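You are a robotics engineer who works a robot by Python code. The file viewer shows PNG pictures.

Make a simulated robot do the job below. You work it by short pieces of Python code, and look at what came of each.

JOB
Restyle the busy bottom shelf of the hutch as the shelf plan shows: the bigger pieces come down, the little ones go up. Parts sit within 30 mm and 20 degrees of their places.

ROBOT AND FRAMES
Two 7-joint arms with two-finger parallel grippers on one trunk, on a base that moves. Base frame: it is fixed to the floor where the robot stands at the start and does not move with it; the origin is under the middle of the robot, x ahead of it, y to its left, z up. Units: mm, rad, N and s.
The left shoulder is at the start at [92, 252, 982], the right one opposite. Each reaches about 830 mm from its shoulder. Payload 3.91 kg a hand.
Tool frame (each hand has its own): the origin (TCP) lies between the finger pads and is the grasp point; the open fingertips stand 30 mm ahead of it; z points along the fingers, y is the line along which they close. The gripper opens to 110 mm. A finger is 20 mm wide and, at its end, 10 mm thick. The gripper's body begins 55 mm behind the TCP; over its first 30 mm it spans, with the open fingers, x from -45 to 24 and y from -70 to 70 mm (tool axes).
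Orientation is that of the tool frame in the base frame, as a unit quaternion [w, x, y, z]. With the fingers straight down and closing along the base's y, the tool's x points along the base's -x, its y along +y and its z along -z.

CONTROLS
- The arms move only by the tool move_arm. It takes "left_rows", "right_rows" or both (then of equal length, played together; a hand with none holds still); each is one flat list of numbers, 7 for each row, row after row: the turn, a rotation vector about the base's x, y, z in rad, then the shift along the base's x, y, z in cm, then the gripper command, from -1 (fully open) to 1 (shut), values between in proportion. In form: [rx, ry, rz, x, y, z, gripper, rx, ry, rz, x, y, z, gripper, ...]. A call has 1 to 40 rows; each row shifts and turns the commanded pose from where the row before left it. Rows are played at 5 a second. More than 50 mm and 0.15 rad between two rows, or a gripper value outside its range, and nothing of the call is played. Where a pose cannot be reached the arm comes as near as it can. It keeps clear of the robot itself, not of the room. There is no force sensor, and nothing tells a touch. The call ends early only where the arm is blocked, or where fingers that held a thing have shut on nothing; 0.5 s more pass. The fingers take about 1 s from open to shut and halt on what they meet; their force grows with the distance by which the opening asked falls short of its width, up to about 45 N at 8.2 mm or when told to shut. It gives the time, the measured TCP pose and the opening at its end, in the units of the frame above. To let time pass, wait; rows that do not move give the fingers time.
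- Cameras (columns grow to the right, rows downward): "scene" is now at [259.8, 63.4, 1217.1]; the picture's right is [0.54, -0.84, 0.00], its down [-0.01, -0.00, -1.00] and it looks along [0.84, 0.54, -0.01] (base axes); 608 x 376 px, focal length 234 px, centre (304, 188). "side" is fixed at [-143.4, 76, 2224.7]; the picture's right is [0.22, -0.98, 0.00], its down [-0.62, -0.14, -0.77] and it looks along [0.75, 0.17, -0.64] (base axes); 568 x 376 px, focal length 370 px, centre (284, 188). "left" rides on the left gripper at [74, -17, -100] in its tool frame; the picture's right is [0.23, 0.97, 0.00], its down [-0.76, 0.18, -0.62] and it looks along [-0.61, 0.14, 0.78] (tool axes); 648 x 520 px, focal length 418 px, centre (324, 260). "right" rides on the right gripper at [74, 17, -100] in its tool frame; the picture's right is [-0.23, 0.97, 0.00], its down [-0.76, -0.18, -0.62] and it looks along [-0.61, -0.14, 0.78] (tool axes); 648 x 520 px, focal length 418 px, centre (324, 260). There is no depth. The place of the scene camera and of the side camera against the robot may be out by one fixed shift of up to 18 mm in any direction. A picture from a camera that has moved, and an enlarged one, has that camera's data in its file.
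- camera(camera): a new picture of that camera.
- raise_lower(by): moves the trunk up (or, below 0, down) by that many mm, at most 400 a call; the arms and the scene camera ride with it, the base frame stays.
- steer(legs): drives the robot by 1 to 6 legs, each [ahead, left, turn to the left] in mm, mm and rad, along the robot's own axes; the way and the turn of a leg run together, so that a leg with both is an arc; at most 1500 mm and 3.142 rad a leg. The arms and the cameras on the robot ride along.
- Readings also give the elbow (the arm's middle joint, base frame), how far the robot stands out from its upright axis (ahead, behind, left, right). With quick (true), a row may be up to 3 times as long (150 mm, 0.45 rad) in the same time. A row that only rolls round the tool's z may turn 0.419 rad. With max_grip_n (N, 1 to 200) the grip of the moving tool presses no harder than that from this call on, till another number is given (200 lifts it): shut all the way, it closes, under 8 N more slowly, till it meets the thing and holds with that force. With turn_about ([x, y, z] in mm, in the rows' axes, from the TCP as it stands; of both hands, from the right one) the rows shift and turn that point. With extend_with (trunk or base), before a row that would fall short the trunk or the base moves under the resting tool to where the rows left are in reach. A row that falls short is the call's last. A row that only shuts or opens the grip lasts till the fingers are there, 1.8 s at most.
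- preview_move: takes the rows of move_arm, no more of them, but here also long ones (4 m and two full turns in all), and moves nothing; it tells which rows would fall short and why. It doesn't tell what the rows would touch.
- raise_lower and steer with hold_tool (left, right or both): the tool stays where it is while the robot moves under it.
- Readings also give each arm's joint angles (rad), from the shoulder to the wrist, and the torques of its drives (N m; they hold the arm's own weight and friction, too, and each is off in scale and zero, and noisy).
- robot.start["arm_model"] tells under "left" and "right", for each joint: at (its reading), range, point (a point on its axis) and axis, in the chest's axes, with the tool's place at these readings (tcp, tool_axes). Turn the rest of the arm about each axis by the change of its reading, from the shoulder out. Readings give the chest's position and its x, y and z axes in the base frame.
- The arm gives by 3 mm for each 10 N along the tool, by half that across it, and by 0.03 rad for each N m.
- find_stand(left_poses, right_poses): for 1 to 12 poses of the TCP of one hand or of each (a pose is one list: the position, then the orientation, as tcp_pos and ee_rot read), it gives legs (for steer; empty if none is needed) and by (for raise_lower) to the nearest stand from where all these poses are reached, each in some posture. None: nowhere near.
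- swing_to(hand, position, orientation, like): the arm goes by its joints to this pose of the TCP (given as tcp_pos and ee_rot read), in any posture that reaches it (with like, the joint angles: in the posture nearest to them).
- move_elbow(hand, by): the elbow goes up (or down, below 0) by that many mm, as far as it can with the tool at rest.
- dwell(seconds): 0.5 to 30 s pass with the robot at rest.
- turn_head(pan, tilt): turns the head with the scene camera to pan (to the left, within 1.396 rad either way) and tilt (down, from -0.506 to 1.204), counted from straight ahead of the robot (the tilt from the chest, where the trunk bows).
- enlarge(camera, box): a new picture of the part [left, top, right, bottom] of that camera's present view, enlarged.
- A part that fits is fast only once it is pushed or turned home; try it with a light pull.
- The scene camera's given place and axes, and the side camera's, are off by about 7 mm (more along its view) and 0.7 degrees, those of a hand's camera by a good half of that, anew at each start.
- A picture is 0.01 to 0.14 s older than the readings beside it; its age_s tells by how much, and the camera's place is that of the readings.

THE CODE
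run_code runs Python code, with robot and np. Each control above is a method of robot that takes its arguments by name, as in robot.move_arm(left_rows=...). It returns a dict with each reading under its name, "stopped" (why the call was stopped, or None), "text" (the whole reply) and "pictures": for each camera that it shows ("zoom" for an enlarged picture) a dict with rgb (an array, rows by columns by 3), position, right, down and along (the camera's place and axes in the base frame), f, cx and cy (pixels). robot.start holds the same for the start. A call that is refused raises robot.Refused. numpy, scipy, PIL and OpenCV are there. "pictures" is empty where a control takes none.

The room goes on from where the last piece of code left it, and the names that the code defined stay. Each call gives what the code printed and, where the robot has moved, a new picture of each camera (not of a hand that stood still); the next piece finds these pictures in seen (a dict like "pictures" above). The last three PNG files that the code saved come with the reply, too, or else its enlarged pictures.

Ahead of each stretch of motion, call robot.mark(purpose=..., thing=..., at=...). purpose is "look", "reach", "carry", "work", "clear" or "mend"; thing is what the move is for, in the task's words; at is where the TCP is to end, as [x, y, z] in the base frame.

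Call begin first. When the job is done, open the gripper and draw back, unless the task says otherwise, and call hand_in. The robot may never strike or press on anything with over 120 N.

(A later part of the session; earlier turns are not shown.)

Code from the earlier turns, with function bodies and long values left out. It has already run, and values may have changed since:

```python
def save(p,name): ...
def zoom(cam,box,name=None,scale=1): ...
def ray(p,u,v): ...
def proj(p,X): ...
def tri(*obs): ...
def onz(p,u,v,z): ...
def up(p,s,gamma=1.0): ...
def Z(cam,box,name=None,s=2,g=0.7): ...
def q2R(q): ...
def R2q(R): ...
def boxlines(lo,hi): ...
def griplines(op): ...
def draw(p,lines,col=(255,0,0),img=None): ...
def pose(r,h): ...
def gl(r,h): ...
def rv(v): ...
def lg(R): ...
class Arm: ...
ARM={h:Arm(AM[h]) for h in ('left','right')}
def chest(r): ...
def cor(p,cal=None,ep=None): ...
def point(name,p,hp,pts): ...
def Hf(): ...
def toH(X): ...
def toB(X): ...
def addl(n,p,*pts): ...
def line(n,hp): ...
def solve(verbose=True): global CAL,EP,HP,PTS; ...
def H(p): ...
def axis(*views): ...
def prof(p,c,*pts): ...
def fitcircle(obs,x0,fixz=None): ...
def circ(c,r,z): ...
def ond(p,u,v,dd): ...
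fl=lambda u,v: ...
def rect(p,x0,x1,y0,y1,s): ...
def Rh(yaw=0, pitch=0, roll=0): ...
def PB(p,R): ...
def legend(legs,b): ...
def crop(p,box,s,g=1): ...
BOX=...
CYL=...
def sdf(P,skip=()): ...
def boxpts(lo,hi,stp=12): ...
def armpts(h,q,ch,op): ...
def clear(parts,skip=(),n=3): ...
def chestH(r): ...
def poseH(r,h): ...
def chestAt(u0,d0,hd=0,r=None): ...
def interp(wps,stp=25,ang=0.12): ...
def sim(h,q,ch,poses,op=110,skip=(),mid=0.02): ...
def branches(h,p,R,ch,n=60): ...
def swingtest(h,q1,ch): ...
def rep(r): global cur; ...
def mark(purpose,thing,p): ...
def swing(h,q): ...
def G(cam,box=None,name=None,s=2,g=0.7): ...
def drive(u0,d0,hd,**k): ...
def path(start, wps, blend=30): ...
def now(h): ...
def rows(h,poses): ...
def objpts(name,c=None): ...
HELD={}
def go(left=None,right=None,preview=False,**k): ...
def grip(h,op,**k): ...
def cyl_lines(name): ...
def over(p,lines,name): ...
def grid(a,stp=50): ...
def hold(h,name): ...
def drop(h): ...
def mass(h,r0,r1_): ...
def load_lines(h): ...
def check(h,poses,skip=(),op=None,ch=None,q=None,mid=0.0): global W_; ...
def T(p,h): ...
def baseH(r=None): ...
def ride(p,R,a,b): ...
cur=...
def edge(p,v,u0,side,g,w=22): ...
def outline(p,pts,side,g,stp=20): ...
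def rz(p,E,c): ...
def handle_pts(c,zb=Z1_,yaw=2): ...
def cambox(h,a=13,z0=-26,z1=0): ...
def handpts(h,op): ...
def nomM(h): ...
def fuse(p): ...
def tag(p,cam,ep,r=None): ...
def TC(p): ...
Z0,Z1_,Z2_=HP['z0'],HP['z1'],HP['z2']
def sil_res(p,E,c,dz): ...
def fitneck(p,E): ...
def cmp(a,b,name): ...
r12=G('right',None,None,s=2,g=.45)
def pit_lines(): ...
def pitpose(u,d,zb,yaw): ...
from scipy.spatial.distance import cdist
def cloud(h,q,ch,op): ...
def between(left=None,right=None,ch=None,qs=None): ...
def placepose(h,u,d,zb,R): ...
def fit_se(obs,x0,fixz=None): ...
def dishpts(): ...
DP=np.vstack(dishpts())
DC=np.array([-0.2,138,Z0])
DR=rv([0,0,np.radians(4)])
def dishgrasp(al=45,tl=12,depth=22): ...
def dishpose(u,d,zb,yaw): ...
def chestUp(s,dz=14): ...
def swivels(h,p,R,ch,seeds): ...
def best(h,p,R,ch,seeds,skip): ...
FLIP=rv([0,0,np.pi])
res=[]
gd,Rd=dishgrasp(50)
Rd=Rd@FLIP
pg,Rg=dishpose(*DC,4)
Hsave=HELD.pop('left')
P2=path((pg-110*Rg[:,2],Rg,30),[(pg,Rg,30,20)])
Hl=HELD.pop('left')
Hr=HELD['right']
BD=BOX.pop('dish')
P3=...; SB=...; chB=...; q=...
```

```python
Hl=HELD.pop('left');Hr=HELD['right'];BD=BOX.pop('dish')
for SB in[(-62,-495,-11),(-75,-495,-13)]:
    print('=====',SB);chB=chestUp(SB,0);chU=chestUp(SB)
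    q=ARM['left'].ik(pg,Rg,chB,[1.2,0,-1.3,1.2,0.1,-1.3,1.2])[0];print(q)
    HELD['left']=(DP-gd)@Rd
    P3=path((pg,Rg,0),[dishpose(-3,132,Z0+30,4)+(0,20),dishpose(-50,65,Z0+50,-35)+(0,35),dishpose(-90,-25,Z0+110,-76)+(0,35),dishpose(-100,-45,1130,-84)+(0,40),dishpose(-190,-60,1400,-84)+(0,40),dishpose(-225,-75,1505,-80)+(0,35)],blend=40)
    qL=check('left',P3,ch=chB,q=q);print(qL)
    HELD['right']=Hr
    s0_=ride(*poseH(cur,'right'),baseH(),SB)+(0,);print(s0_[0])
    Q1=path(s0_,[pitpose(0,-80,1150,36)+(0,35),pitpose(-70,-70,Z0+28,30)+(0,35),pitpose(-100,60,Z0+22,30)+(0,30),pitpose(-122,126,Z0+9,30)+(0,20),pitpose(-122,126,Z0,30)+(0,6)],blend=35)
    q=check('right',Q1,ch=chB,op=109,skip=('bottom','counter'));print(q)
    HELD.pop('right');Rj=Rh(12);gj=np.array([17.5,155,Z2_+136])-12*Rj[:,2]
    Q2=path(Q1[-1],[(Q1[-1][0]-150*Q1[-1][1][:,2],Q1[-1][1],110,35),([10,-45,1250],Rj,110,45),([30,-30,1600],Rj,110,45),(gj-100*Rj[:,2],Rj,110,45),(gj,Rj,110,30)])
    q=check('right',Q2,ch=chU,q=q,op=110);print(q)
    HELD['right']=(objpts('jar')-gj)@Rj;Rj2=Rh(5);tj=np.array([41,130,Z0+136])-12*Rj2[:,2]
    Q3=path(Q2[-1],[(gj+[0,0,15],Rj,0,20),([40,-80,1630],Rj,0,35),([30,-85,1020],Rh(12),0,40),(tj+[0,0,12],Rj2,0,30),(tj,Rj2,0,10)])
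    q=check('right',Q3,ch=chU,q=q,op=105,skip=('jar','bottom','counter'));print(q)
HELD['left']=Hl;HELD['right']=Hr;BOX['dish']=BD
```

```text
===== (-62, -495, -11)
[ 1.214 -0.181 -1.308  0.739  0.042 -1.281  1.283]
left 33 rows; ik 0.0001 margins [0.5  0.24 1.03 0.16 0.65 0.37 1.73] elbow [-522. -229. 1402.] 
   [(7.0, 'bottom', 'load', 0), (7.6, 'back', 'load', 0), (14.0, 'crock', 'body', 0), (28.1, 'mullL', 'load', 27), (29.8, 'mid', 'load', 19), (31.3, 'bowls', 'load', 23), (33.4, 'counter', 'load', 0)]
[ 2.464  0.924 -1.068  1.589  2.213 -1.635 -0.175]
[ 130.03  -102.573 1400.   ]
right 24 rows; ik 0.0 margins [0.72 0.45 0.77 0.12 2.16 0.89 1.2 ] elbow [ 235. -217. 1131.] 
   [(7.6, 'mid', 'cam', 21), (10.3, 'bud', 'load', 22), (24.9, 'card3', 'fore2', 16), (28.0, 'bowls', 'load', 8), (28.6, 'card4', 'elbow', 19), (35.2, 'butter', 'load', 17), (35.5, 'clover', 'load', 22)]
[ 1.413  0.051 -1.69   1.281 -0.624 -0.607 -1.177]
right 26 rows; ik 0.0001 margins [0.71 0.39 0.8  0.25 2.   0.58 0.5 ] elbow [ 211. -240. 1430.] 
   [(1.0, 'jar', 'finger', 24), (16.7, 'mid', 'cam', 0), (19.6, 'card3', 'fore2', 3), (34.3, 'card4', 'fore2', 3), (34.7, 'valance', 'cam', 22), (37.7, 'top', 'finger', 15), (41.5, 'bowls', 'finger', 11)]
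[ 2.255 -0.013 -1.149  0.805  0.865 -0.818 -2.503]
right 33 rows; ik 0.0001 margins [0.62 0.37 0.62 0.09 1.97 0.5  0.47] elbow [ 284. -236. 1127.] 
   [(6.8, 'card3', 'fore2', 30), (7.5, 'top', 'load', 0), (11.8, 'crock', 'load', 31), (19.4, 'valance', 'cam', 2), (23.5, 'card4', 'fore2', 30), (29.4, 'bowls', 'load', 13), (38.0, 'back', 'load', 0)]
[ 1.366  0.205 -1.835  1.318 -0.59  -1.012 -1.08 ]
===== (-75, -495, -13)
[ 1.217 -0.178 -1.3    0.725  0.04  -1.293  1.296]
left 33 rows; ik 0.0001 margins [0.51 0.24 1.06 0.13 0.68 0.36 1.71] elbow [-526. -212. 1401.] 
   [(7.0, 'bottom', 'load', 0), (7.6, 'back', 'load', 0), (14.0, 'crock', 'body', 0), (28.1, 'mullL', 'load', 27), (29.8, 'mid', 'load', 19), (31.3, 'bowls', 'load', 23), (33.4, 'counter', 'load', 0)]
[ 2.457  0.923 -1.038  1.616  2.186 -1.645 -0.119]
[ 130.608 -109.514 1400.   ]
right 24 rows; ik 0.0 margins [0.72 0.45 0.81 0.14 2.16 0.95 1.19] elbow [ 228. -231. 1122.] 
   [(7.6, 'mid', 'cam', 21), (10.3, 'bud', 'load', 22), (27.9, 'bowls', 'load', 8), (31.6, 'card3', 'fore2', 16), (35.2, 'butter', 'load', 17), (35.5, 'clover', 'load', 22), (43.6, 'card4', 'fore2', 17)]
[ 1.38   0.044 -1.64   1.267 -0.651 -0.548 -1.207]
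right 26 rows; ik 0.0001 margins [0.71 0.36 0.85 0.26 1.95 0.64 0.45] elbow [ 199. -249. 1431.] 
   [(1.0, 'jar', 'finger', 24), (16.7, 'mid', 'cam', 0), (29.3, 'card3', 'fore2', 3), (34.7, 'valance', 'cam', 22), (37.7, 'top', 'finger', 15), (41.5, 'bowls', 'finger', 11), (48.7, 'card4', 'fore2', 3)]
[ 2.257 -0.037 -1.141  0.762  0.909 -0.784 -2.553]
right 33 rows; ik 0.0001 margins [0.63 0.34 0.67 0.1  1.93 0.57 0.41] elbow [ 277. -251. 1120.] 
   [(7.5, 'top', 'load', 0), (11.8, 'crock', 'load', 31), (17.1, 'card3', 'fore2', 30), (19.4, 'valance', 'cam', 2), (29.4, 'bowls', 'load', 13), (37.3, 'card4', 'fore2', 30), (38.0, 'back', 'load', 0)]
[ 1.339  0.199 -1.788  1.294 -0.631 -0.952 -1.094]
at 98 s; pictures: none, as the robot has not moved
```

```python
SB=(-80,-498,-14);chB=chestUp(SB,0)
mark('clear','left candlestick',[-515,10,1280]);grip('left',62);drop('left')
pe,Re=ride([-10,-85,1030],Rh(-8,28,-115),SB,baseH());print(pe)
p0,R0=poseH(cur,'left')
pl=path(now('left'),[(p0-65*R0[:,2],R0,62,25),([-505,-25,1268],Rh(-2,20,-3),55,40),([-450,-50,1100],Rh(-6,22,-65),40,46),(pe,Re,30,46)],blend=35)
q=check('left',pl);b=between(pl)
b0=baseH()
for s in np.linspace(0,1,7):
    bs=tuple(np.array(b0)+(np.array(SB)-b0)*s);ch=chestAt(*bs);o=[]
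    for h,qq in(('left',q),('right',np.array(cur['right_joint angles']))):
        parts=armpts(h,qq,ch,30 if h=='left' else 109);t,R,_,_=ARM[h].fk(qq,ch)
        if h in HELD:parts['load']=(HELD[h]@R.T+t,0)
        o.append(min((v[0],k,v[1]) for k,v in clear(parts).items()))
    print(o);assert min(o)[0]>15
assert b>25 and min(v[0] for v in W_.values())>8
mark('reach','long glass dish',pg)
if go(left=pl):
    drive(*SB);cur=robot.turn_head(pan=0.25,tilt=0.45)
r15=G('right',None,None,s=2,g=.45);cmp(r12,r15,'a.png')
l8=G('left',None,None,g=.8);over(l8,[l@DR.T+DC for l in dishpts()],'b.png')
```

```text
t 98.6 stopped None base [-254.1 -510.2] -0.8 trunk [-500.0, 14.0]
  left [-529.5  132.9 1247.3] [ 5.8 19.8 -0.1] op 62.0 q [ 1.54  0.8  -1.08  1.77  0.46 -1.23 -2.12] elb [-725. -242. 1205.]
  right [-134.6  -89.9 1399.6] [40.1  0.2  0.4] op 109.2 q [ 2.26  1.05 -1.54  2.35  0.72 -0.65 -1.82] elb [ 274. -332. 1340.]
["left joints allow a turn about the tool's z of: [1.745, -4.712]"]
cL at [-529.7  134.1 1166.4]
[-280.27   -92.111 1030.   ]
left 24 rows; ik 0.0001 margins [1.42 0.54 1.49 0.07 2.26 0.22 0.89] elbow [-523. -319.  961.] 
   [(11.4, 'cL', 'finger', 0), (13.3, 'wallL', 'body', 0), (44.0, 'mullL', 'finger', 19), (47.6, 'cR', 'finger', 1), (49.5, 'mid', 'finger', 11), (71.3, 'top', 'cam', 2), (87.8, 'caddy', 'cam', 2)]
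between (119.7, 'body', 'load', 23)
[(53.6, 'mullL', 'finger'), (43.5, 'top', 'load')]
[(65.1, 'mullL', 'finger'), (43.4, 'bowls', 'load')]
[(90.5, 'counter', 'elbow'), (33.5, 'bowls', 'load')]
[(83.6, 'counter', 'elbow'), (32.5, 'bowls', 'load')]
[(77.4, 'counter', 'elbow'), (39.1, 'bowls', 'load')]
[(72.0, 'counter', 'elbow'), (54.9, 'bowls', 'load')]
[(67.5, 'counter', 'elbow'), (69.1, 'top', 'load')]
t 103.7 stopped None base [-254.2 -510.2] -0.8 trunk [-500.0, 14.0]
  left [-278.4  -93.  1030.6] [   5.2   27.9 -115.2] op 29.0 q [ 0.69  0.13 -1.08  2.14 -0.51 -1.8  -0.14] elb [-523. -320.  961.]
  right [-134.5  -90.3 1400. ] [40.   0.2  0.4] op 109.2 q [ 2.26  1.05 -1.54  2.35  0.72 -0.65 -1.82] elb [ 274. -332. 1340.]
["left joints allow a turn about the tool's z of: [4.538, -1.222]"]
t 105.7 stopped None base [ -83.8 -495.8] -13.69 trunk [-500.0, 15.0]
  left [  -9.7  -83.9 1029.9] [  -7.4   27.9 -114.8] op 29.0 q [ 0.69  0.13 -1.08  2.14 -0.51 -1.8  -0.15] elb [-299. -250.  965.]
  right [ 130.9 -114.1 1398.8] [27.   0.2  0.4] op 109.2 q [ 2.26  1.05 -1.54  2.35  0.72 -0.65 -1.82] elb [ 474. -442. 1341.]
at 107 s; pictures: scene, right, left, side, a.png, b.png
```

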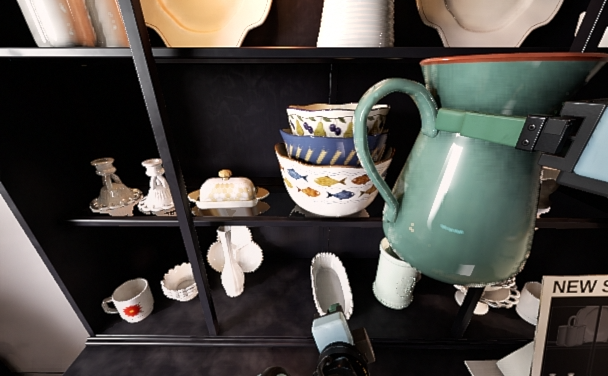

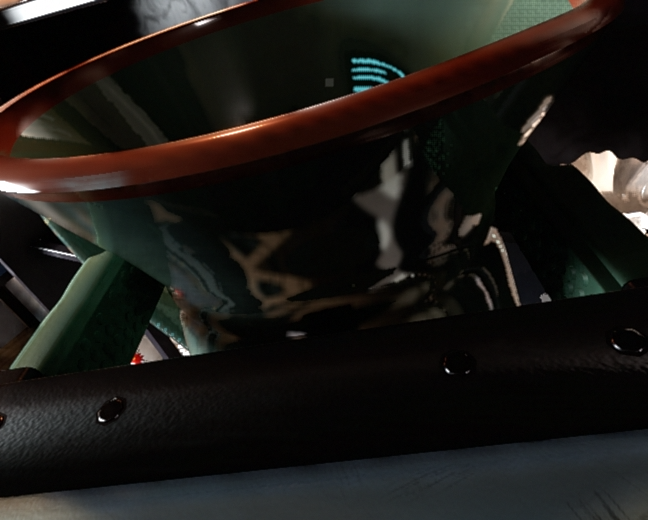

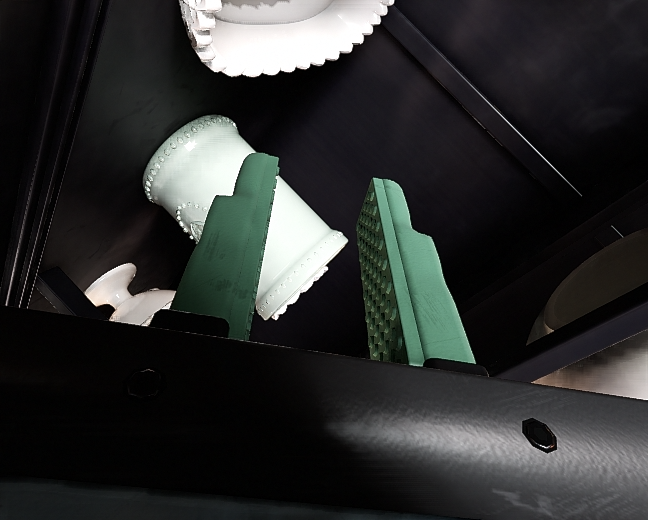

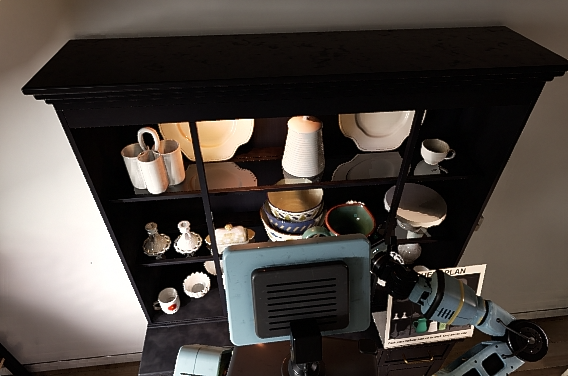

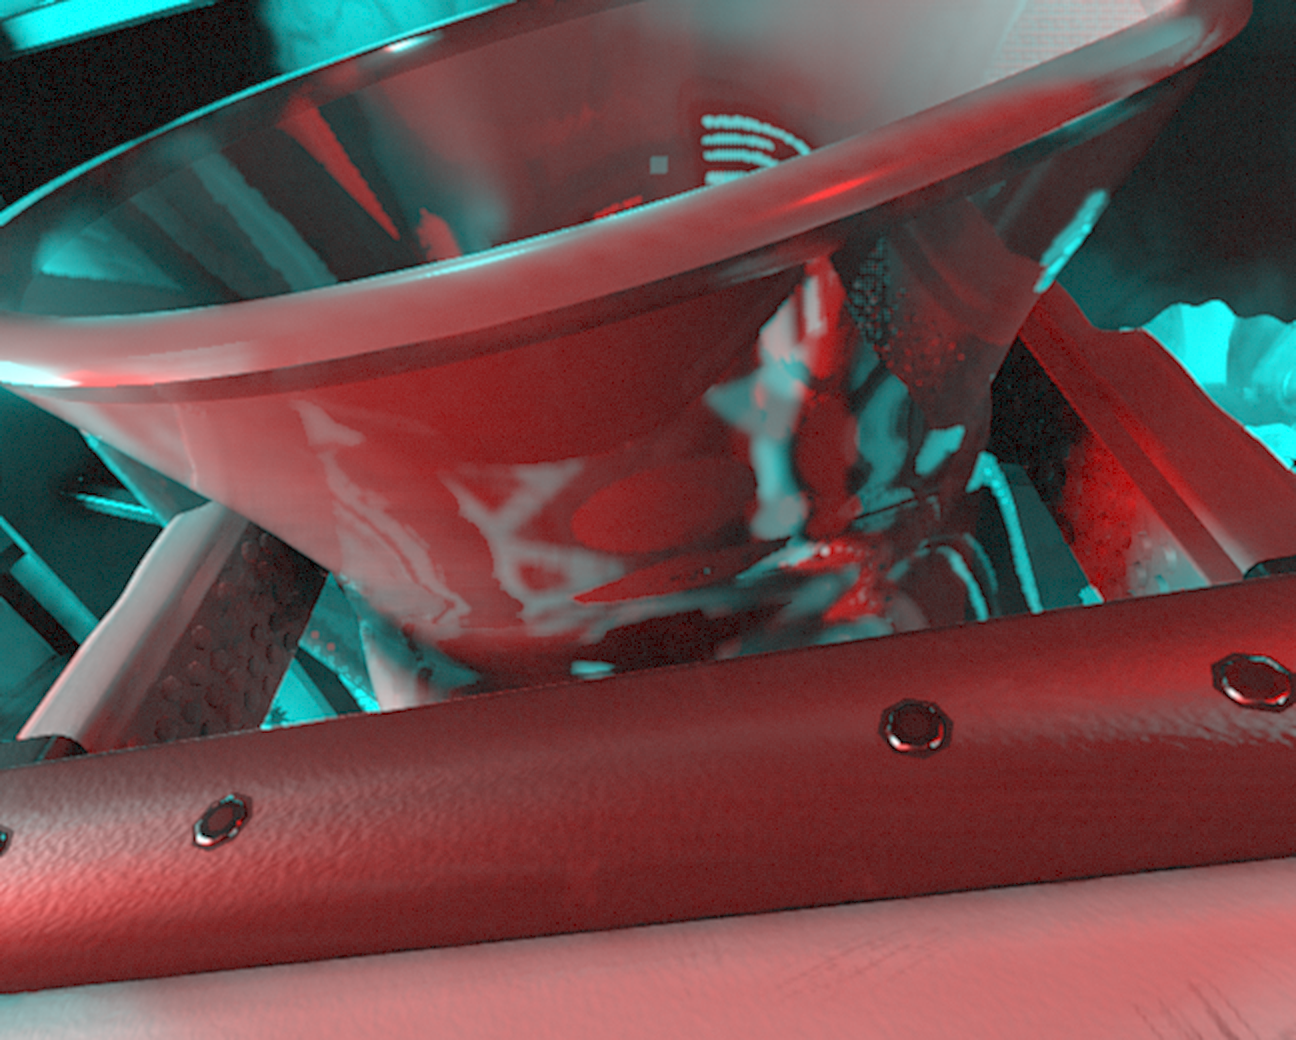

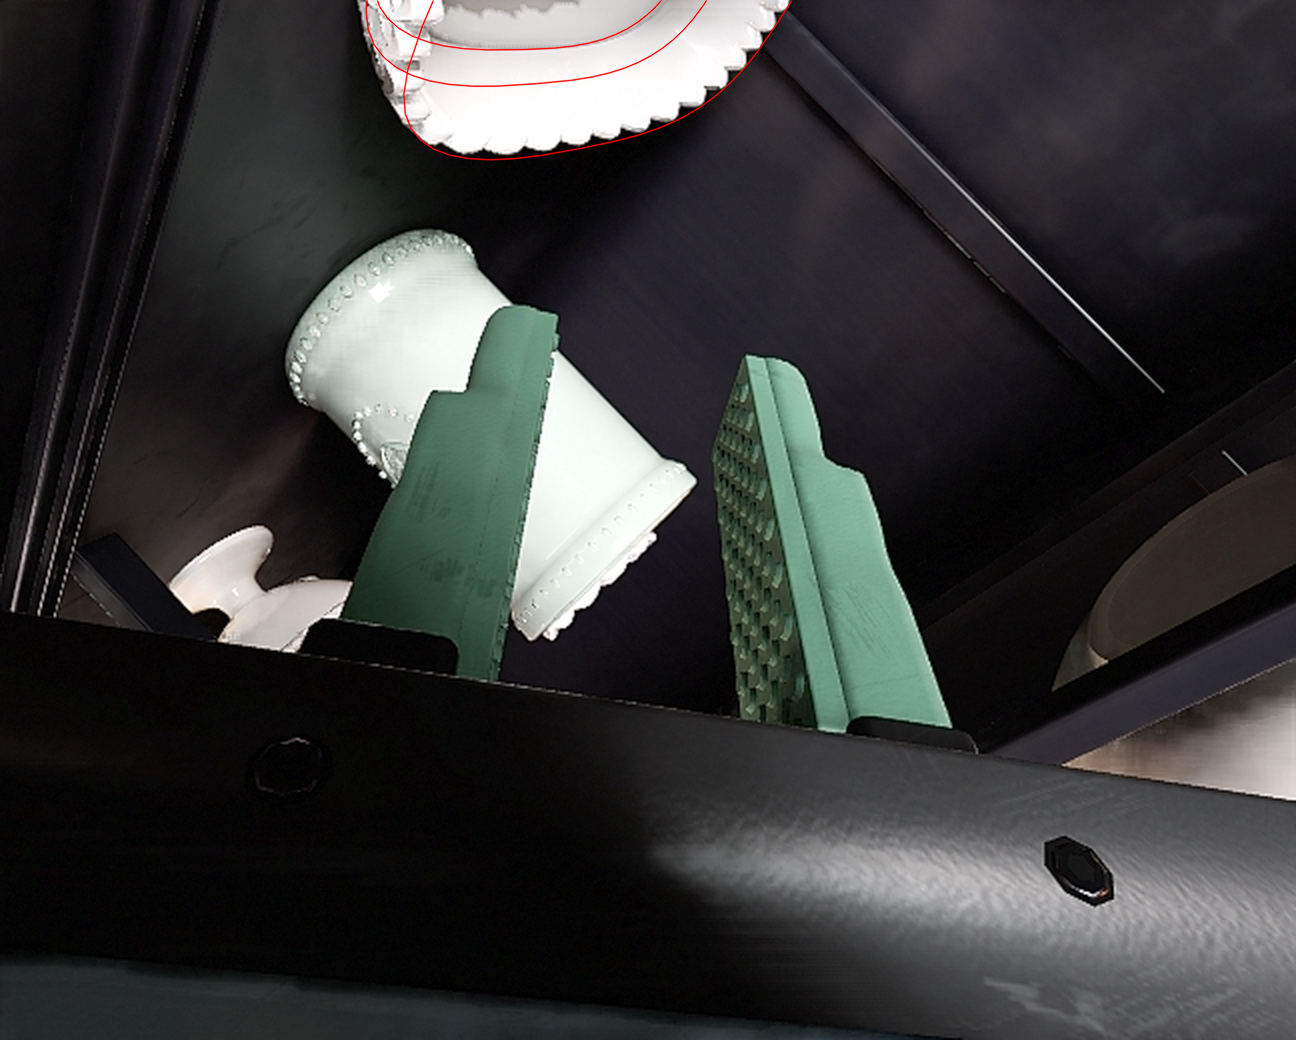

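```python
def dense_dish():
    t=np.linspace(0,2*np.pi,400);e=2/2.8;x=np.sign(np.cos(t))*np.abs(np.cos(t))**e;y=np.sign(np.sin(t))*np.abs(np.sin(t))**e
    s_=np.r_[0,np.cumsum(np.hypot(np.diff(x*53),np.diff(y*121)))];k=np.linspace(0,s_[-1],200);x=np.interp(k,s_,x);y=np.interp(k,s_,y)
    return np.vstack([np.c_[x*52*s,y*120*s,np.full(200,z)] for s,z in((.8,2),(.88,12),(.92,22),(.96,32),(1,42))])
DD=dense_dish()
def vs_dish(poses,C,R):
    W=DD@R.T+C;o={}
    for i,(p,Rr,op) in enumerate(poses):
        for k,(P,_) in handpts('left',op).items():o[k]=min(o.get(k,(1e9,)),(round(float(cdist(P@Rr.T+p,W).min()),1),i))
    print('dish',o)
pl=path(now('left'),[(pg-100*Rg[:,2]+[-12,0,5],Rg,29,45),(pg-45*Rg[:,2],Rg,29,25),(pg,Rg,29,14)],blend=30)
q=check('left',pl,skip=('dish',));print(q);between(pl);vs_dish(pl,DC,DR);go(left=pl,preview=True)
HELD['left']=(DP-gd)@Rd
P3=path((pg,Rg,0),[dishpose(-3,132,Z0+30,4)+(0,20),dishpose(-50,65,Z0+50,-35)+(0,35),dishpose(-90,-25,Z0+110,-76)+(0,35),dishpose(-100,-45,1130,-84)+(0,40),dishpose(-190,-60,1400,-84)+(0,40),dishpose(-225,-75,1505,-80)+(0,35)],blend=40)
print(check('left',P3,q=q,skip=('dish',)));HELD.pop('left');
```

```text
left 18 rows; ik 0.0001 margins [1.83 0.05 1.5  0.38 2.2  0.22 1.98] elbow [-142. -217. 1057.] 
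   [(7.9, 'bottom', 'finger', 17), (12.9, 'crock', 'body', 17), (34.3, 'counter', 'finger', 17), (76.7, 'mid', 'wrist', 13), (104.5, 'back', 'finger', 17), (122.7, 'bowls', 'wrist', 16), (137.2, 'tall', 'body', 17)]
[ 1.013 -0.347 -0.583  0.682 -0.631 -1.199  1.02 ]
between (54.9, 'wrist', 'load', 8)
dish {'finger': (13.5, 13), 'body': (15.3, 17), 'flange': (43.0, 17), 'cam': (39.1, 17)}
every row is in reach
left 33 rows; ik 0.0001 margins [0.85 0.06 1.94 0.14 1.01 0.   2.01] elbow [-447. -137. 1369.] 
   [(7.0, 'bottom', 'load', 0), (7.6, 'back', 'load', 0), (14.0, 'crock', 'body', 0), (28.1, 'mullL', 'load', 27), (29.8, 'mid', 'load', 19), (31.3, 'bowls', 'load', 23), (33.4, 'counter', 'load', 0)]
[ 2.114  0.63  -0.4    1.617  1.857 -2.007  0.074]
at 107 s; pictures: scene, side
```

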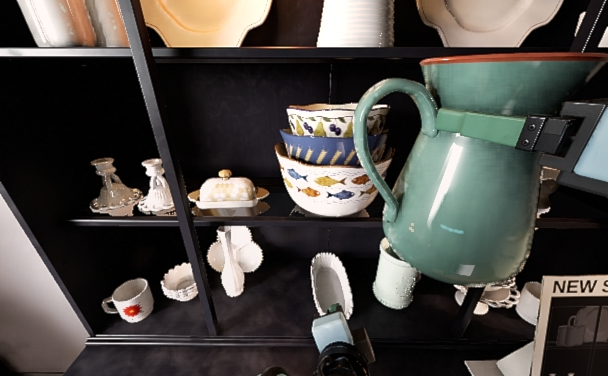

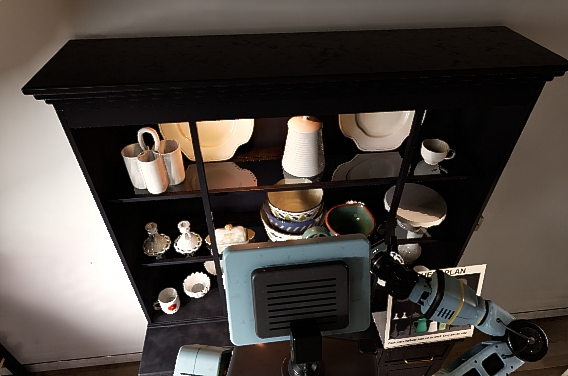

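```python
rep(robot.move_elbow(hand='left',by=95))
pl=path(now('left'),[(pg-100*Rg[:,2]+[-12,0,5],Rg,29,45),(pg-45*Rg[:,2],Rg,29,25),(pg,Rg,29,14)],blend=30)
q=check('left',pl,skip=('dish',));print(q);assert between(pl)>30 and min(v[0] for v in W_.values())>7
go(left=pl)
l9=G('left',None,None,g=.9);over(l9,[l@DR.T+DC for l in dishpts()],'a.png')
```

```text
t 108.2 stopped None base [ -81.1 -499.9] -13.58 trunk [-500.0, 15.0]
  left [ -12.8  -84.5 1030.6] [  -7.6   27.9 -115. ] op 29.0 q [ 1.14  0.27 -1.47  2.14 -0.12 -1.95  0.35] elb [-320. -149. 1060.]
  right [ 127.6 -113.1 1398.7] [27.1  0.2  0.5] op 109.2 q [ 2.26  1.05 -1.54  2.35  0.71 -0.65 -1.82] elb [ 471. -440. 1338.]
left 18 rows; ik 0.0001 margins [1.83 0.16 1.11 0.38 2.63 0.06 1.82] elbow [-161. -188. 1074.] 
   [(7.9, 'bottom', 'finger', 17), (12.9, 'crock', 'body', 17), (34.3, 'counter', 'finger', 17), (74.4, 'mid', 'wrist', 13), (75.8, 'mullL', 'elbow', 0), (104.5, 'back', 'finger', 17), (122.6, 'bowls', 'wrist', 16)]
[ 1.133 -0.238 -1.022  0.679 -0.216 -1.268  1.186]
between (51.5, 'wrist', 'load', 8)
t 112.8 stopped None base [ -81.1 -499.9] -13.58 trunk [-500.0, 15.0]
  left [ 55.1 130.4 898.1] [  14.    39.1 -164.4] op 29.0 q [ 1.13 -0.26 -0.99  0.65 -0.24 -1.25  1.18] elb [-158. -193. 1072.]
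  right [ 127.7 -113.1 1399. ] [27.2  0.2  0.4] op 109.2 q [ 2.25  1.05 -1.54  2.35  0.71 -0.65 -1.82] elb [ 475. -442. 1341.]
["left joints allow a turn about the tool's z of: [4.538, -1.047]"]
at 113 s; pictures: scene, left, side, a.png
```

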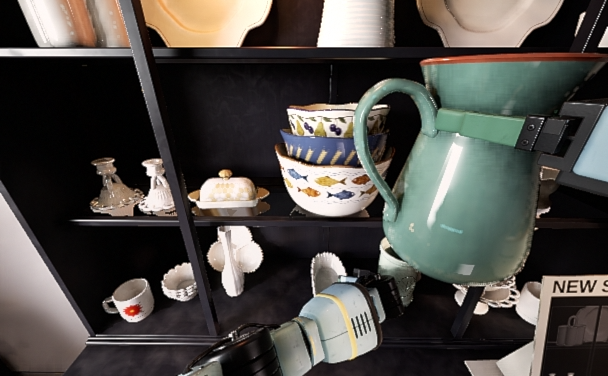

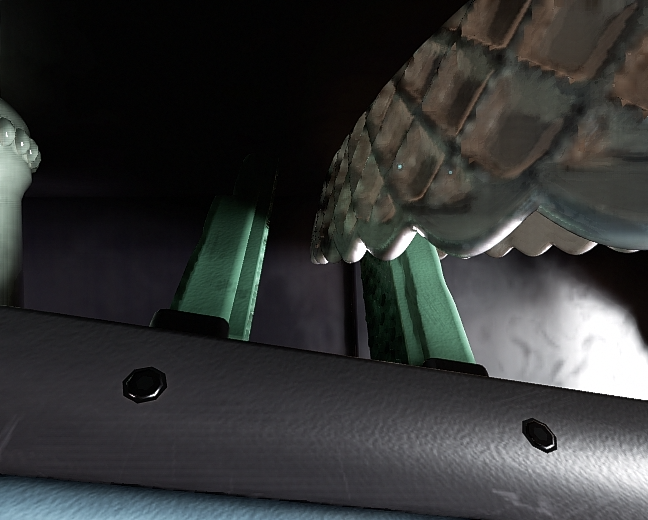

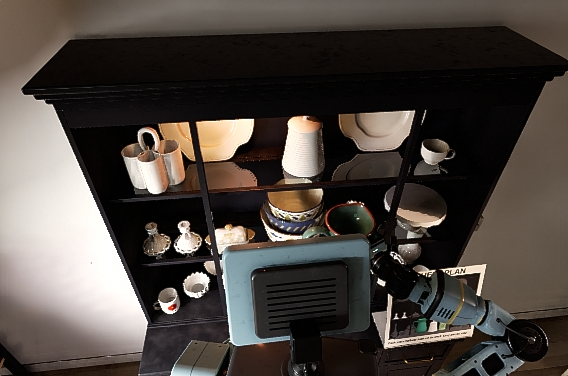

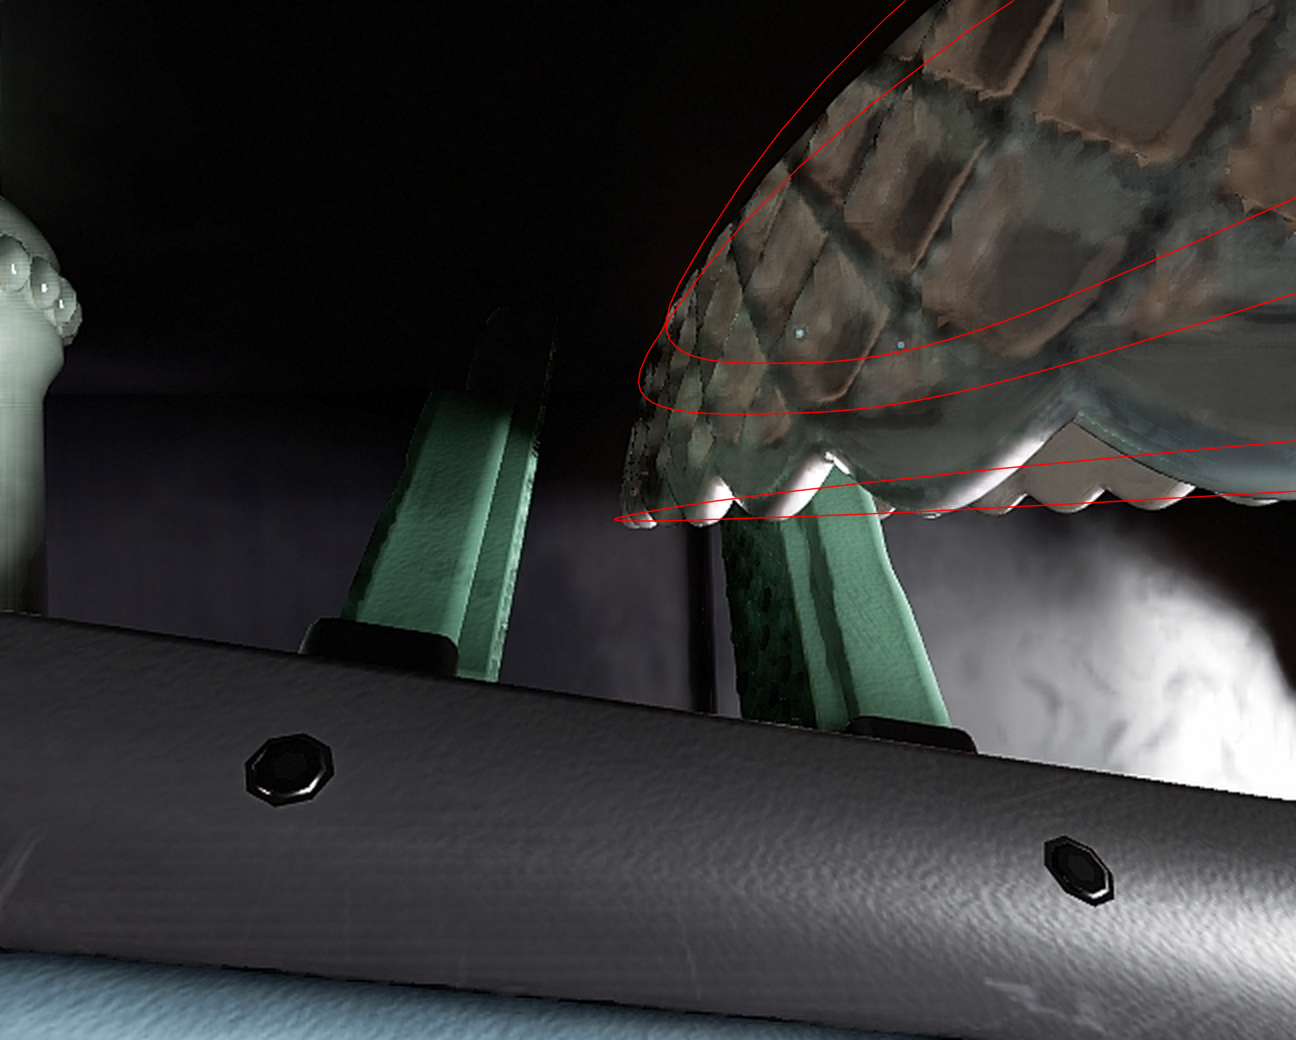

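```python
p0,R0=poseH(cur,'left');p1=p0+[-2.7,0,0]
go(left=[(p1,R0,14),(p1,R0,0)],max_grip_n=200);print(cur['left_joint torques'])
l10=G('left',None,None,g=.9)
p0,R0=poseH(cur,'left');DOFF=((DC-p0)@R0,R0.T@DR)
mark('carry','long glass dish',[-10,81,1515])
go(left=path(now('left'),[(p0+[-3,-6,28],R0,0,14)]));print(cur['left_joint torques'])
def dish_now():
    p,R=poseH(cur,'left');return p+R@DOFF[0],R@DOFF[1]
def dish_lines():
    C,R=dish_now();return [l@R.T+C for l in dishpts()]
l11=G('left',None,None,g=.9);over(l11,dish_lines(),'a.png');cmp(l10,l11,'b.png');cmp(l9,l10,'c.png')
```

```text
t 113.6 stopped None base [ -81.1 -499.9] -13.58 trunk [-500.0, 15.0]
  left [ 51.  129.9 898.1] [  14.3   39.  -163.6] op 4.5 q [ 1.12 -0.24 -1.    0.68 -0.24 -1.27  1.16] elb [-161. -189. 1075.]
  right [ 127.7 -114.3 1396.4] [27.2  0.3  0.4] op 109.2 q [ 2.25  1.05 -1.54  2.35  0.71 -0.65 -1.82] elb [ 475. -442. 1341.]
["left joints allow a turn about the tool's z of: [4.538, -1.222]"]
[22.75, -4.81, 2.74, 8.03, 0.14, 0.15, 0.36]
t 114.9 stopped None base [ -81.1 -499.9] -13.58 trunk [-500.0, 15.0]
  left [ 48.8 124.6 926.6] [  13.7   39.2 -164.8] op 4.5 q [ 1.12 -0.18 -1.01  0.86 -0.19 -1.38  1.14] elb [-181. -183. 1071.]
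  right [ 128.2 -113.  1399. ] [27.2  0.2  0.4] op 109.2 q [ 2.26  1.05 -1.54  2.35  0.71 -0.65 -1.82] elb [ 475. -442. 1341.]
["left joints allow a turn about the tool's z of: [4.712, -1.396]"]
[28.62, -4.28, 3.67, 8.78, -1.09, 0.22, -0.14]
at 115 s; pictures: scene, left, side, a.png, b.png, c.png
```

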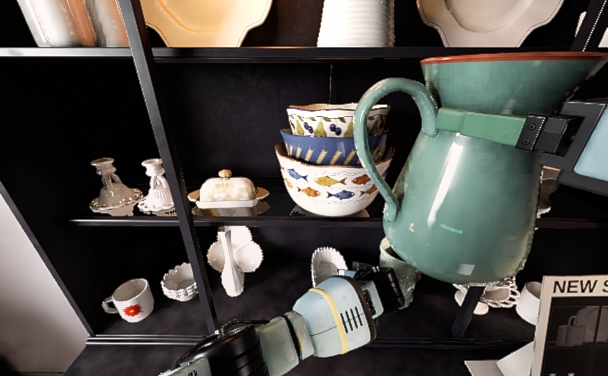

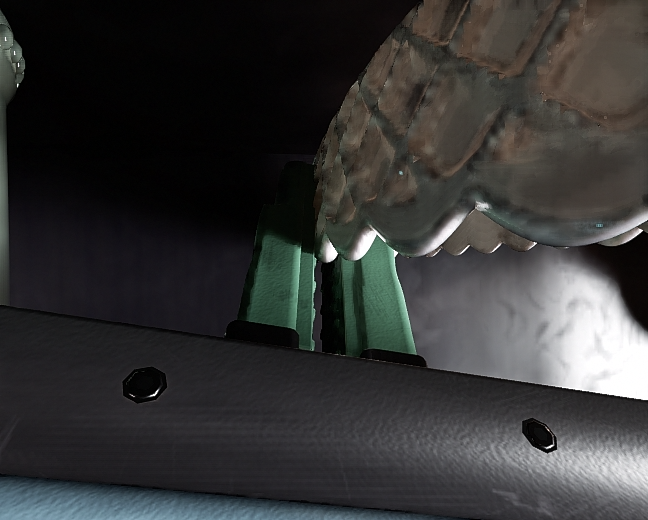

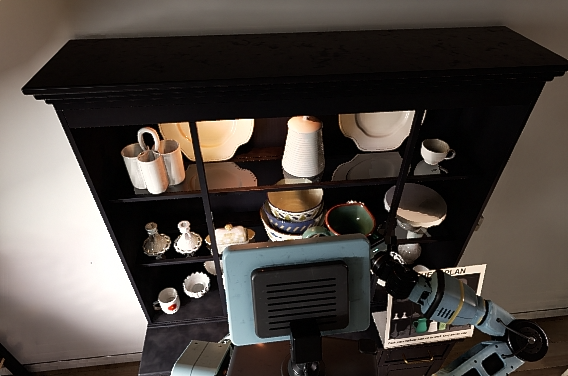

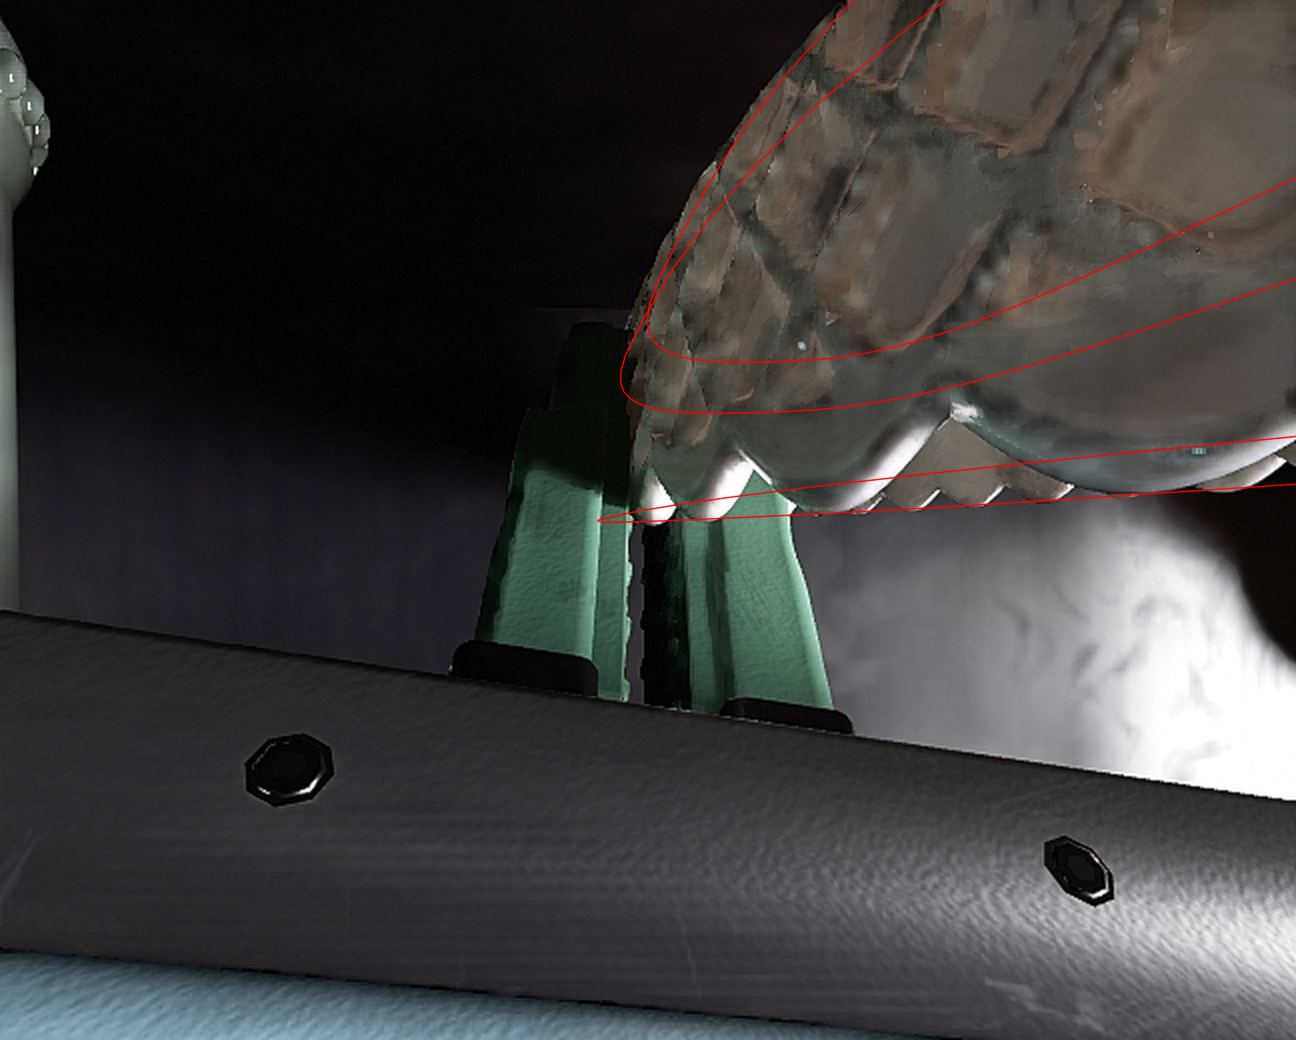

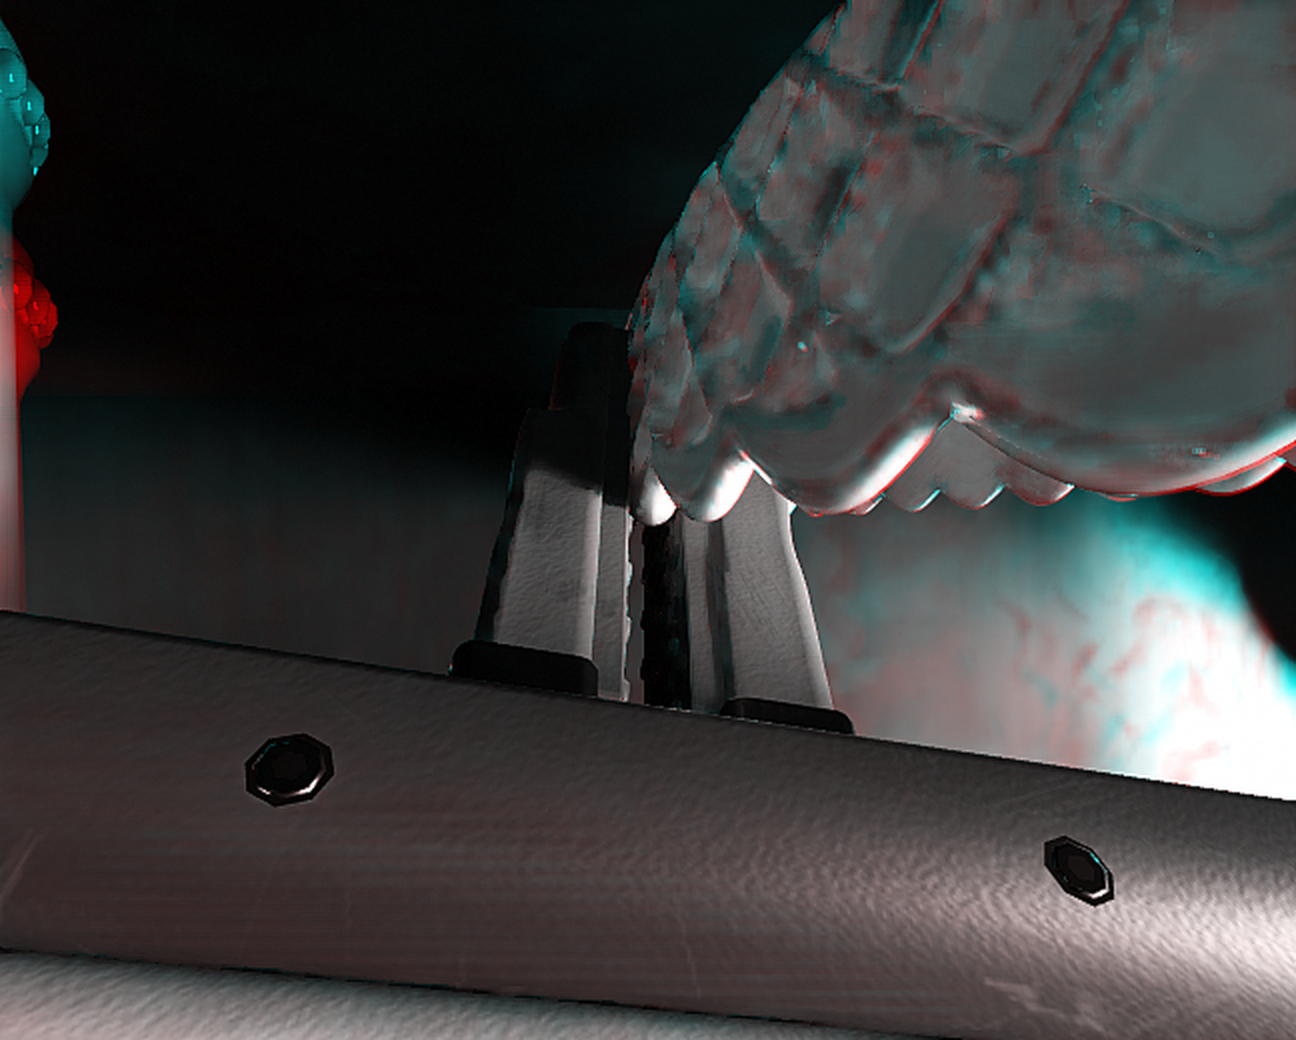

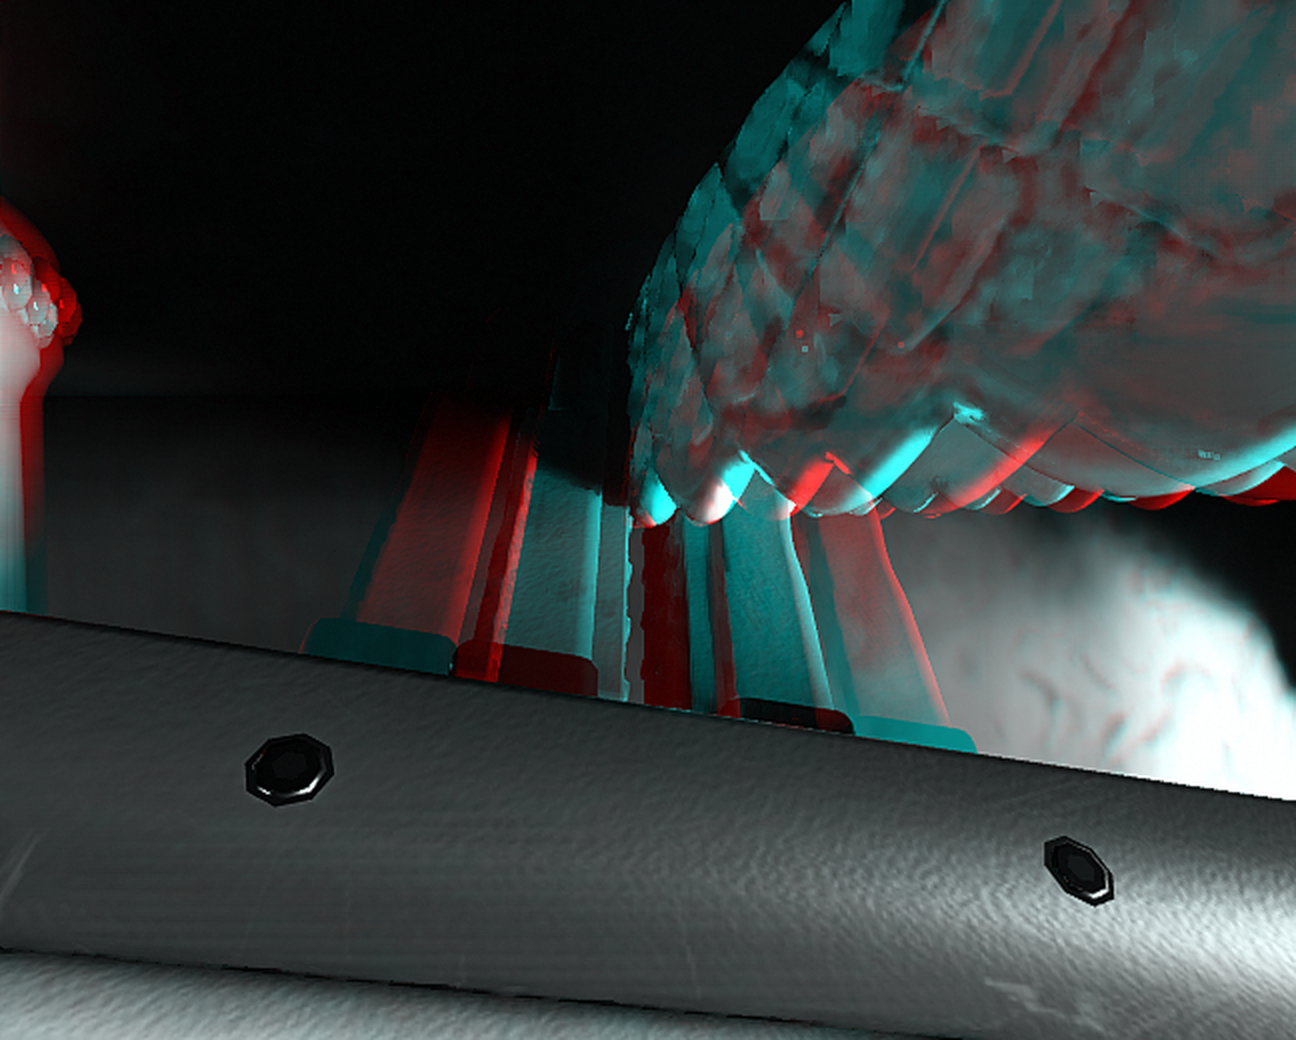

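```python
Q=rv([0,0,np.radians(4)]);Cn=p0+Q@(DC+[-2,0,0]-p0);DOFF=((Cn-p0)@R0,R0.T@Q@DR)
def dishpose(u,d,zb,yaw):
    R=rv([0,0,np.radians(yaw)])@DOFF[1].T;return np.array([u,d,zb])-R@DOFF[0],R
HELD['left']=DP@DOFF[1].T+DOFF[0];BOX.pop('dish');print(dish_now()[0])
pl=path(now('left'),[dishpose(-25,100,Z0+42,-8)+(0,25),dishpose(-60,55,Z0+55,-35)+(0,35),dishpose(-105,-25,Z0+110,-72)+(0,38),dishpose(-140,-42,1130,-80)+(0,40),dishpose(-160,-52,1260,-80)+(0,40),dishpose(-200,-72,1400,-78)+(0,40),dishpose(-225,-80,1505,-76)+(0,35)],blend=40)
print(check('left',pl));between(pl);go(left=pl,preview=True)
g=poseH(cur,'right');print((HELD['right']@g[1].T+g[0]).min(0),(HELD['right']@g[1].T+g[0]).max(0))
```

```text
[ -4.211 128.73  887.495]
left 32 rows; ik 0.0001 margins [0.7  0.24 1.46 0.11 0.83 0.22 1.88] elbow [-497. -173. 1385.] 
   [(17.6, 'back', 'load', 0), (21.3, 'crock', 'body', 0), (25.8, 'mid', 'load', 18), (28.0, 'bottom', 'load', 0), (31.9, 'bowls', 'load', 22), (39.1, 'mullL', 'load', 24), (54.4, 'counter', 'load', 0)]
[ 2.265  0.806 -0.714  1.641  2.029 -1.79   0.002]
between (49.2, 'load', 'load', 24)
every row is in reach
[ -25.702 -178.262 1204.832] [ 201.252  -13.513 1456.336]
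at 115 s; pictures: scene, side
```

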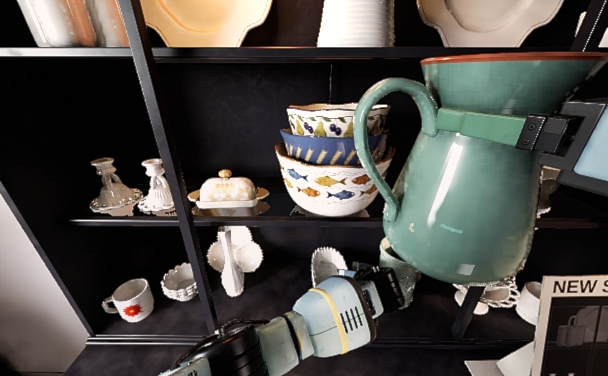

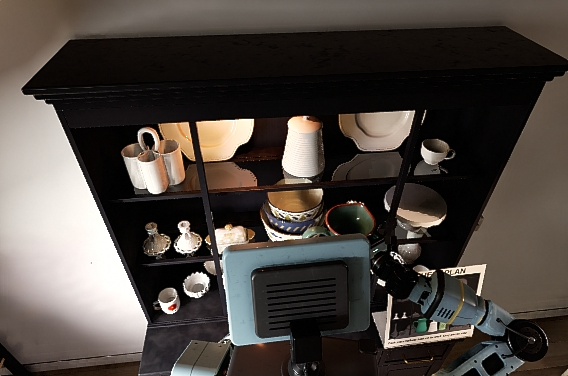

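```python
go(left=pl)
l12=G('left',None,None,g=.9);cmp(l11,l12,'b.png')
d7=G('side',[150,160,330,280],None,g=.8);over(d7,dish_lines(),'a.png')
s14=G('scene',[170,215,430,376],None,g=.6);over(s14,cyl_lines('bud')+cyl_lines('crock')[::5]+boxlines(*BOX['clover'])+[circ((-122,126),52,Z0)],'c.png')
pr=path(now('right'),[pitpose(20,-85,1130,32)+(0,35),pitpose(-70,-70,Z0+28,28)+(0,35),pitpose(-100,55,Z0+20,30)+(0,28),pitpose(-116,112,Z0+10,30)+(0,16)],blend=35)
check('right',pr,op=109);between(right=pr);go(right=pr,preview=True)
```

```text
t 122.4 stopped None base [ -81.1 -499.9] -13.58 trunk [-500.0, 15.0]
  left [-225.5 -135.2 1544.4] [ -69.6   38.8 -163.3] op 4.5 q [ 2.26  0.81 -0.71  1.65  2.03 -1.79 -0.  ] elb [-499. -176. 1384.]
  right [ 128.1 -112.8 1398.7] [27.2  0.2  0.4] op 109.2 q [ 2.26  1.05 -1.54  2.35  0.71 -0.65 -1.82] elb [ 473. -443. 1337.]
["left joints allow a turn about the tool's z of: [2.967, -3.142]"]
right 22 rows; ik 0.0 margins [0.72 0.5  0.8  0.1  2.17 0.92 1.2 ] elbow [ 241. -235. 1132.] 
   [(10.0, 'bottom', 'load', 21), (15.7, 'mid', 'cam', 21), (24.6, 'bud', 'load', 21), (31.0, 'bowls', 'load', 7), (36.2, 'butter', 'load', 16), (36.4, 'counter', 'load', 21), (36.7, 'card3', 'fore2', 16)]
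between (137.6, 'load', 'load', 2)
every row is in reach
at 122 s; pictures: scene, left, side, b.png, a.png, c.png
```

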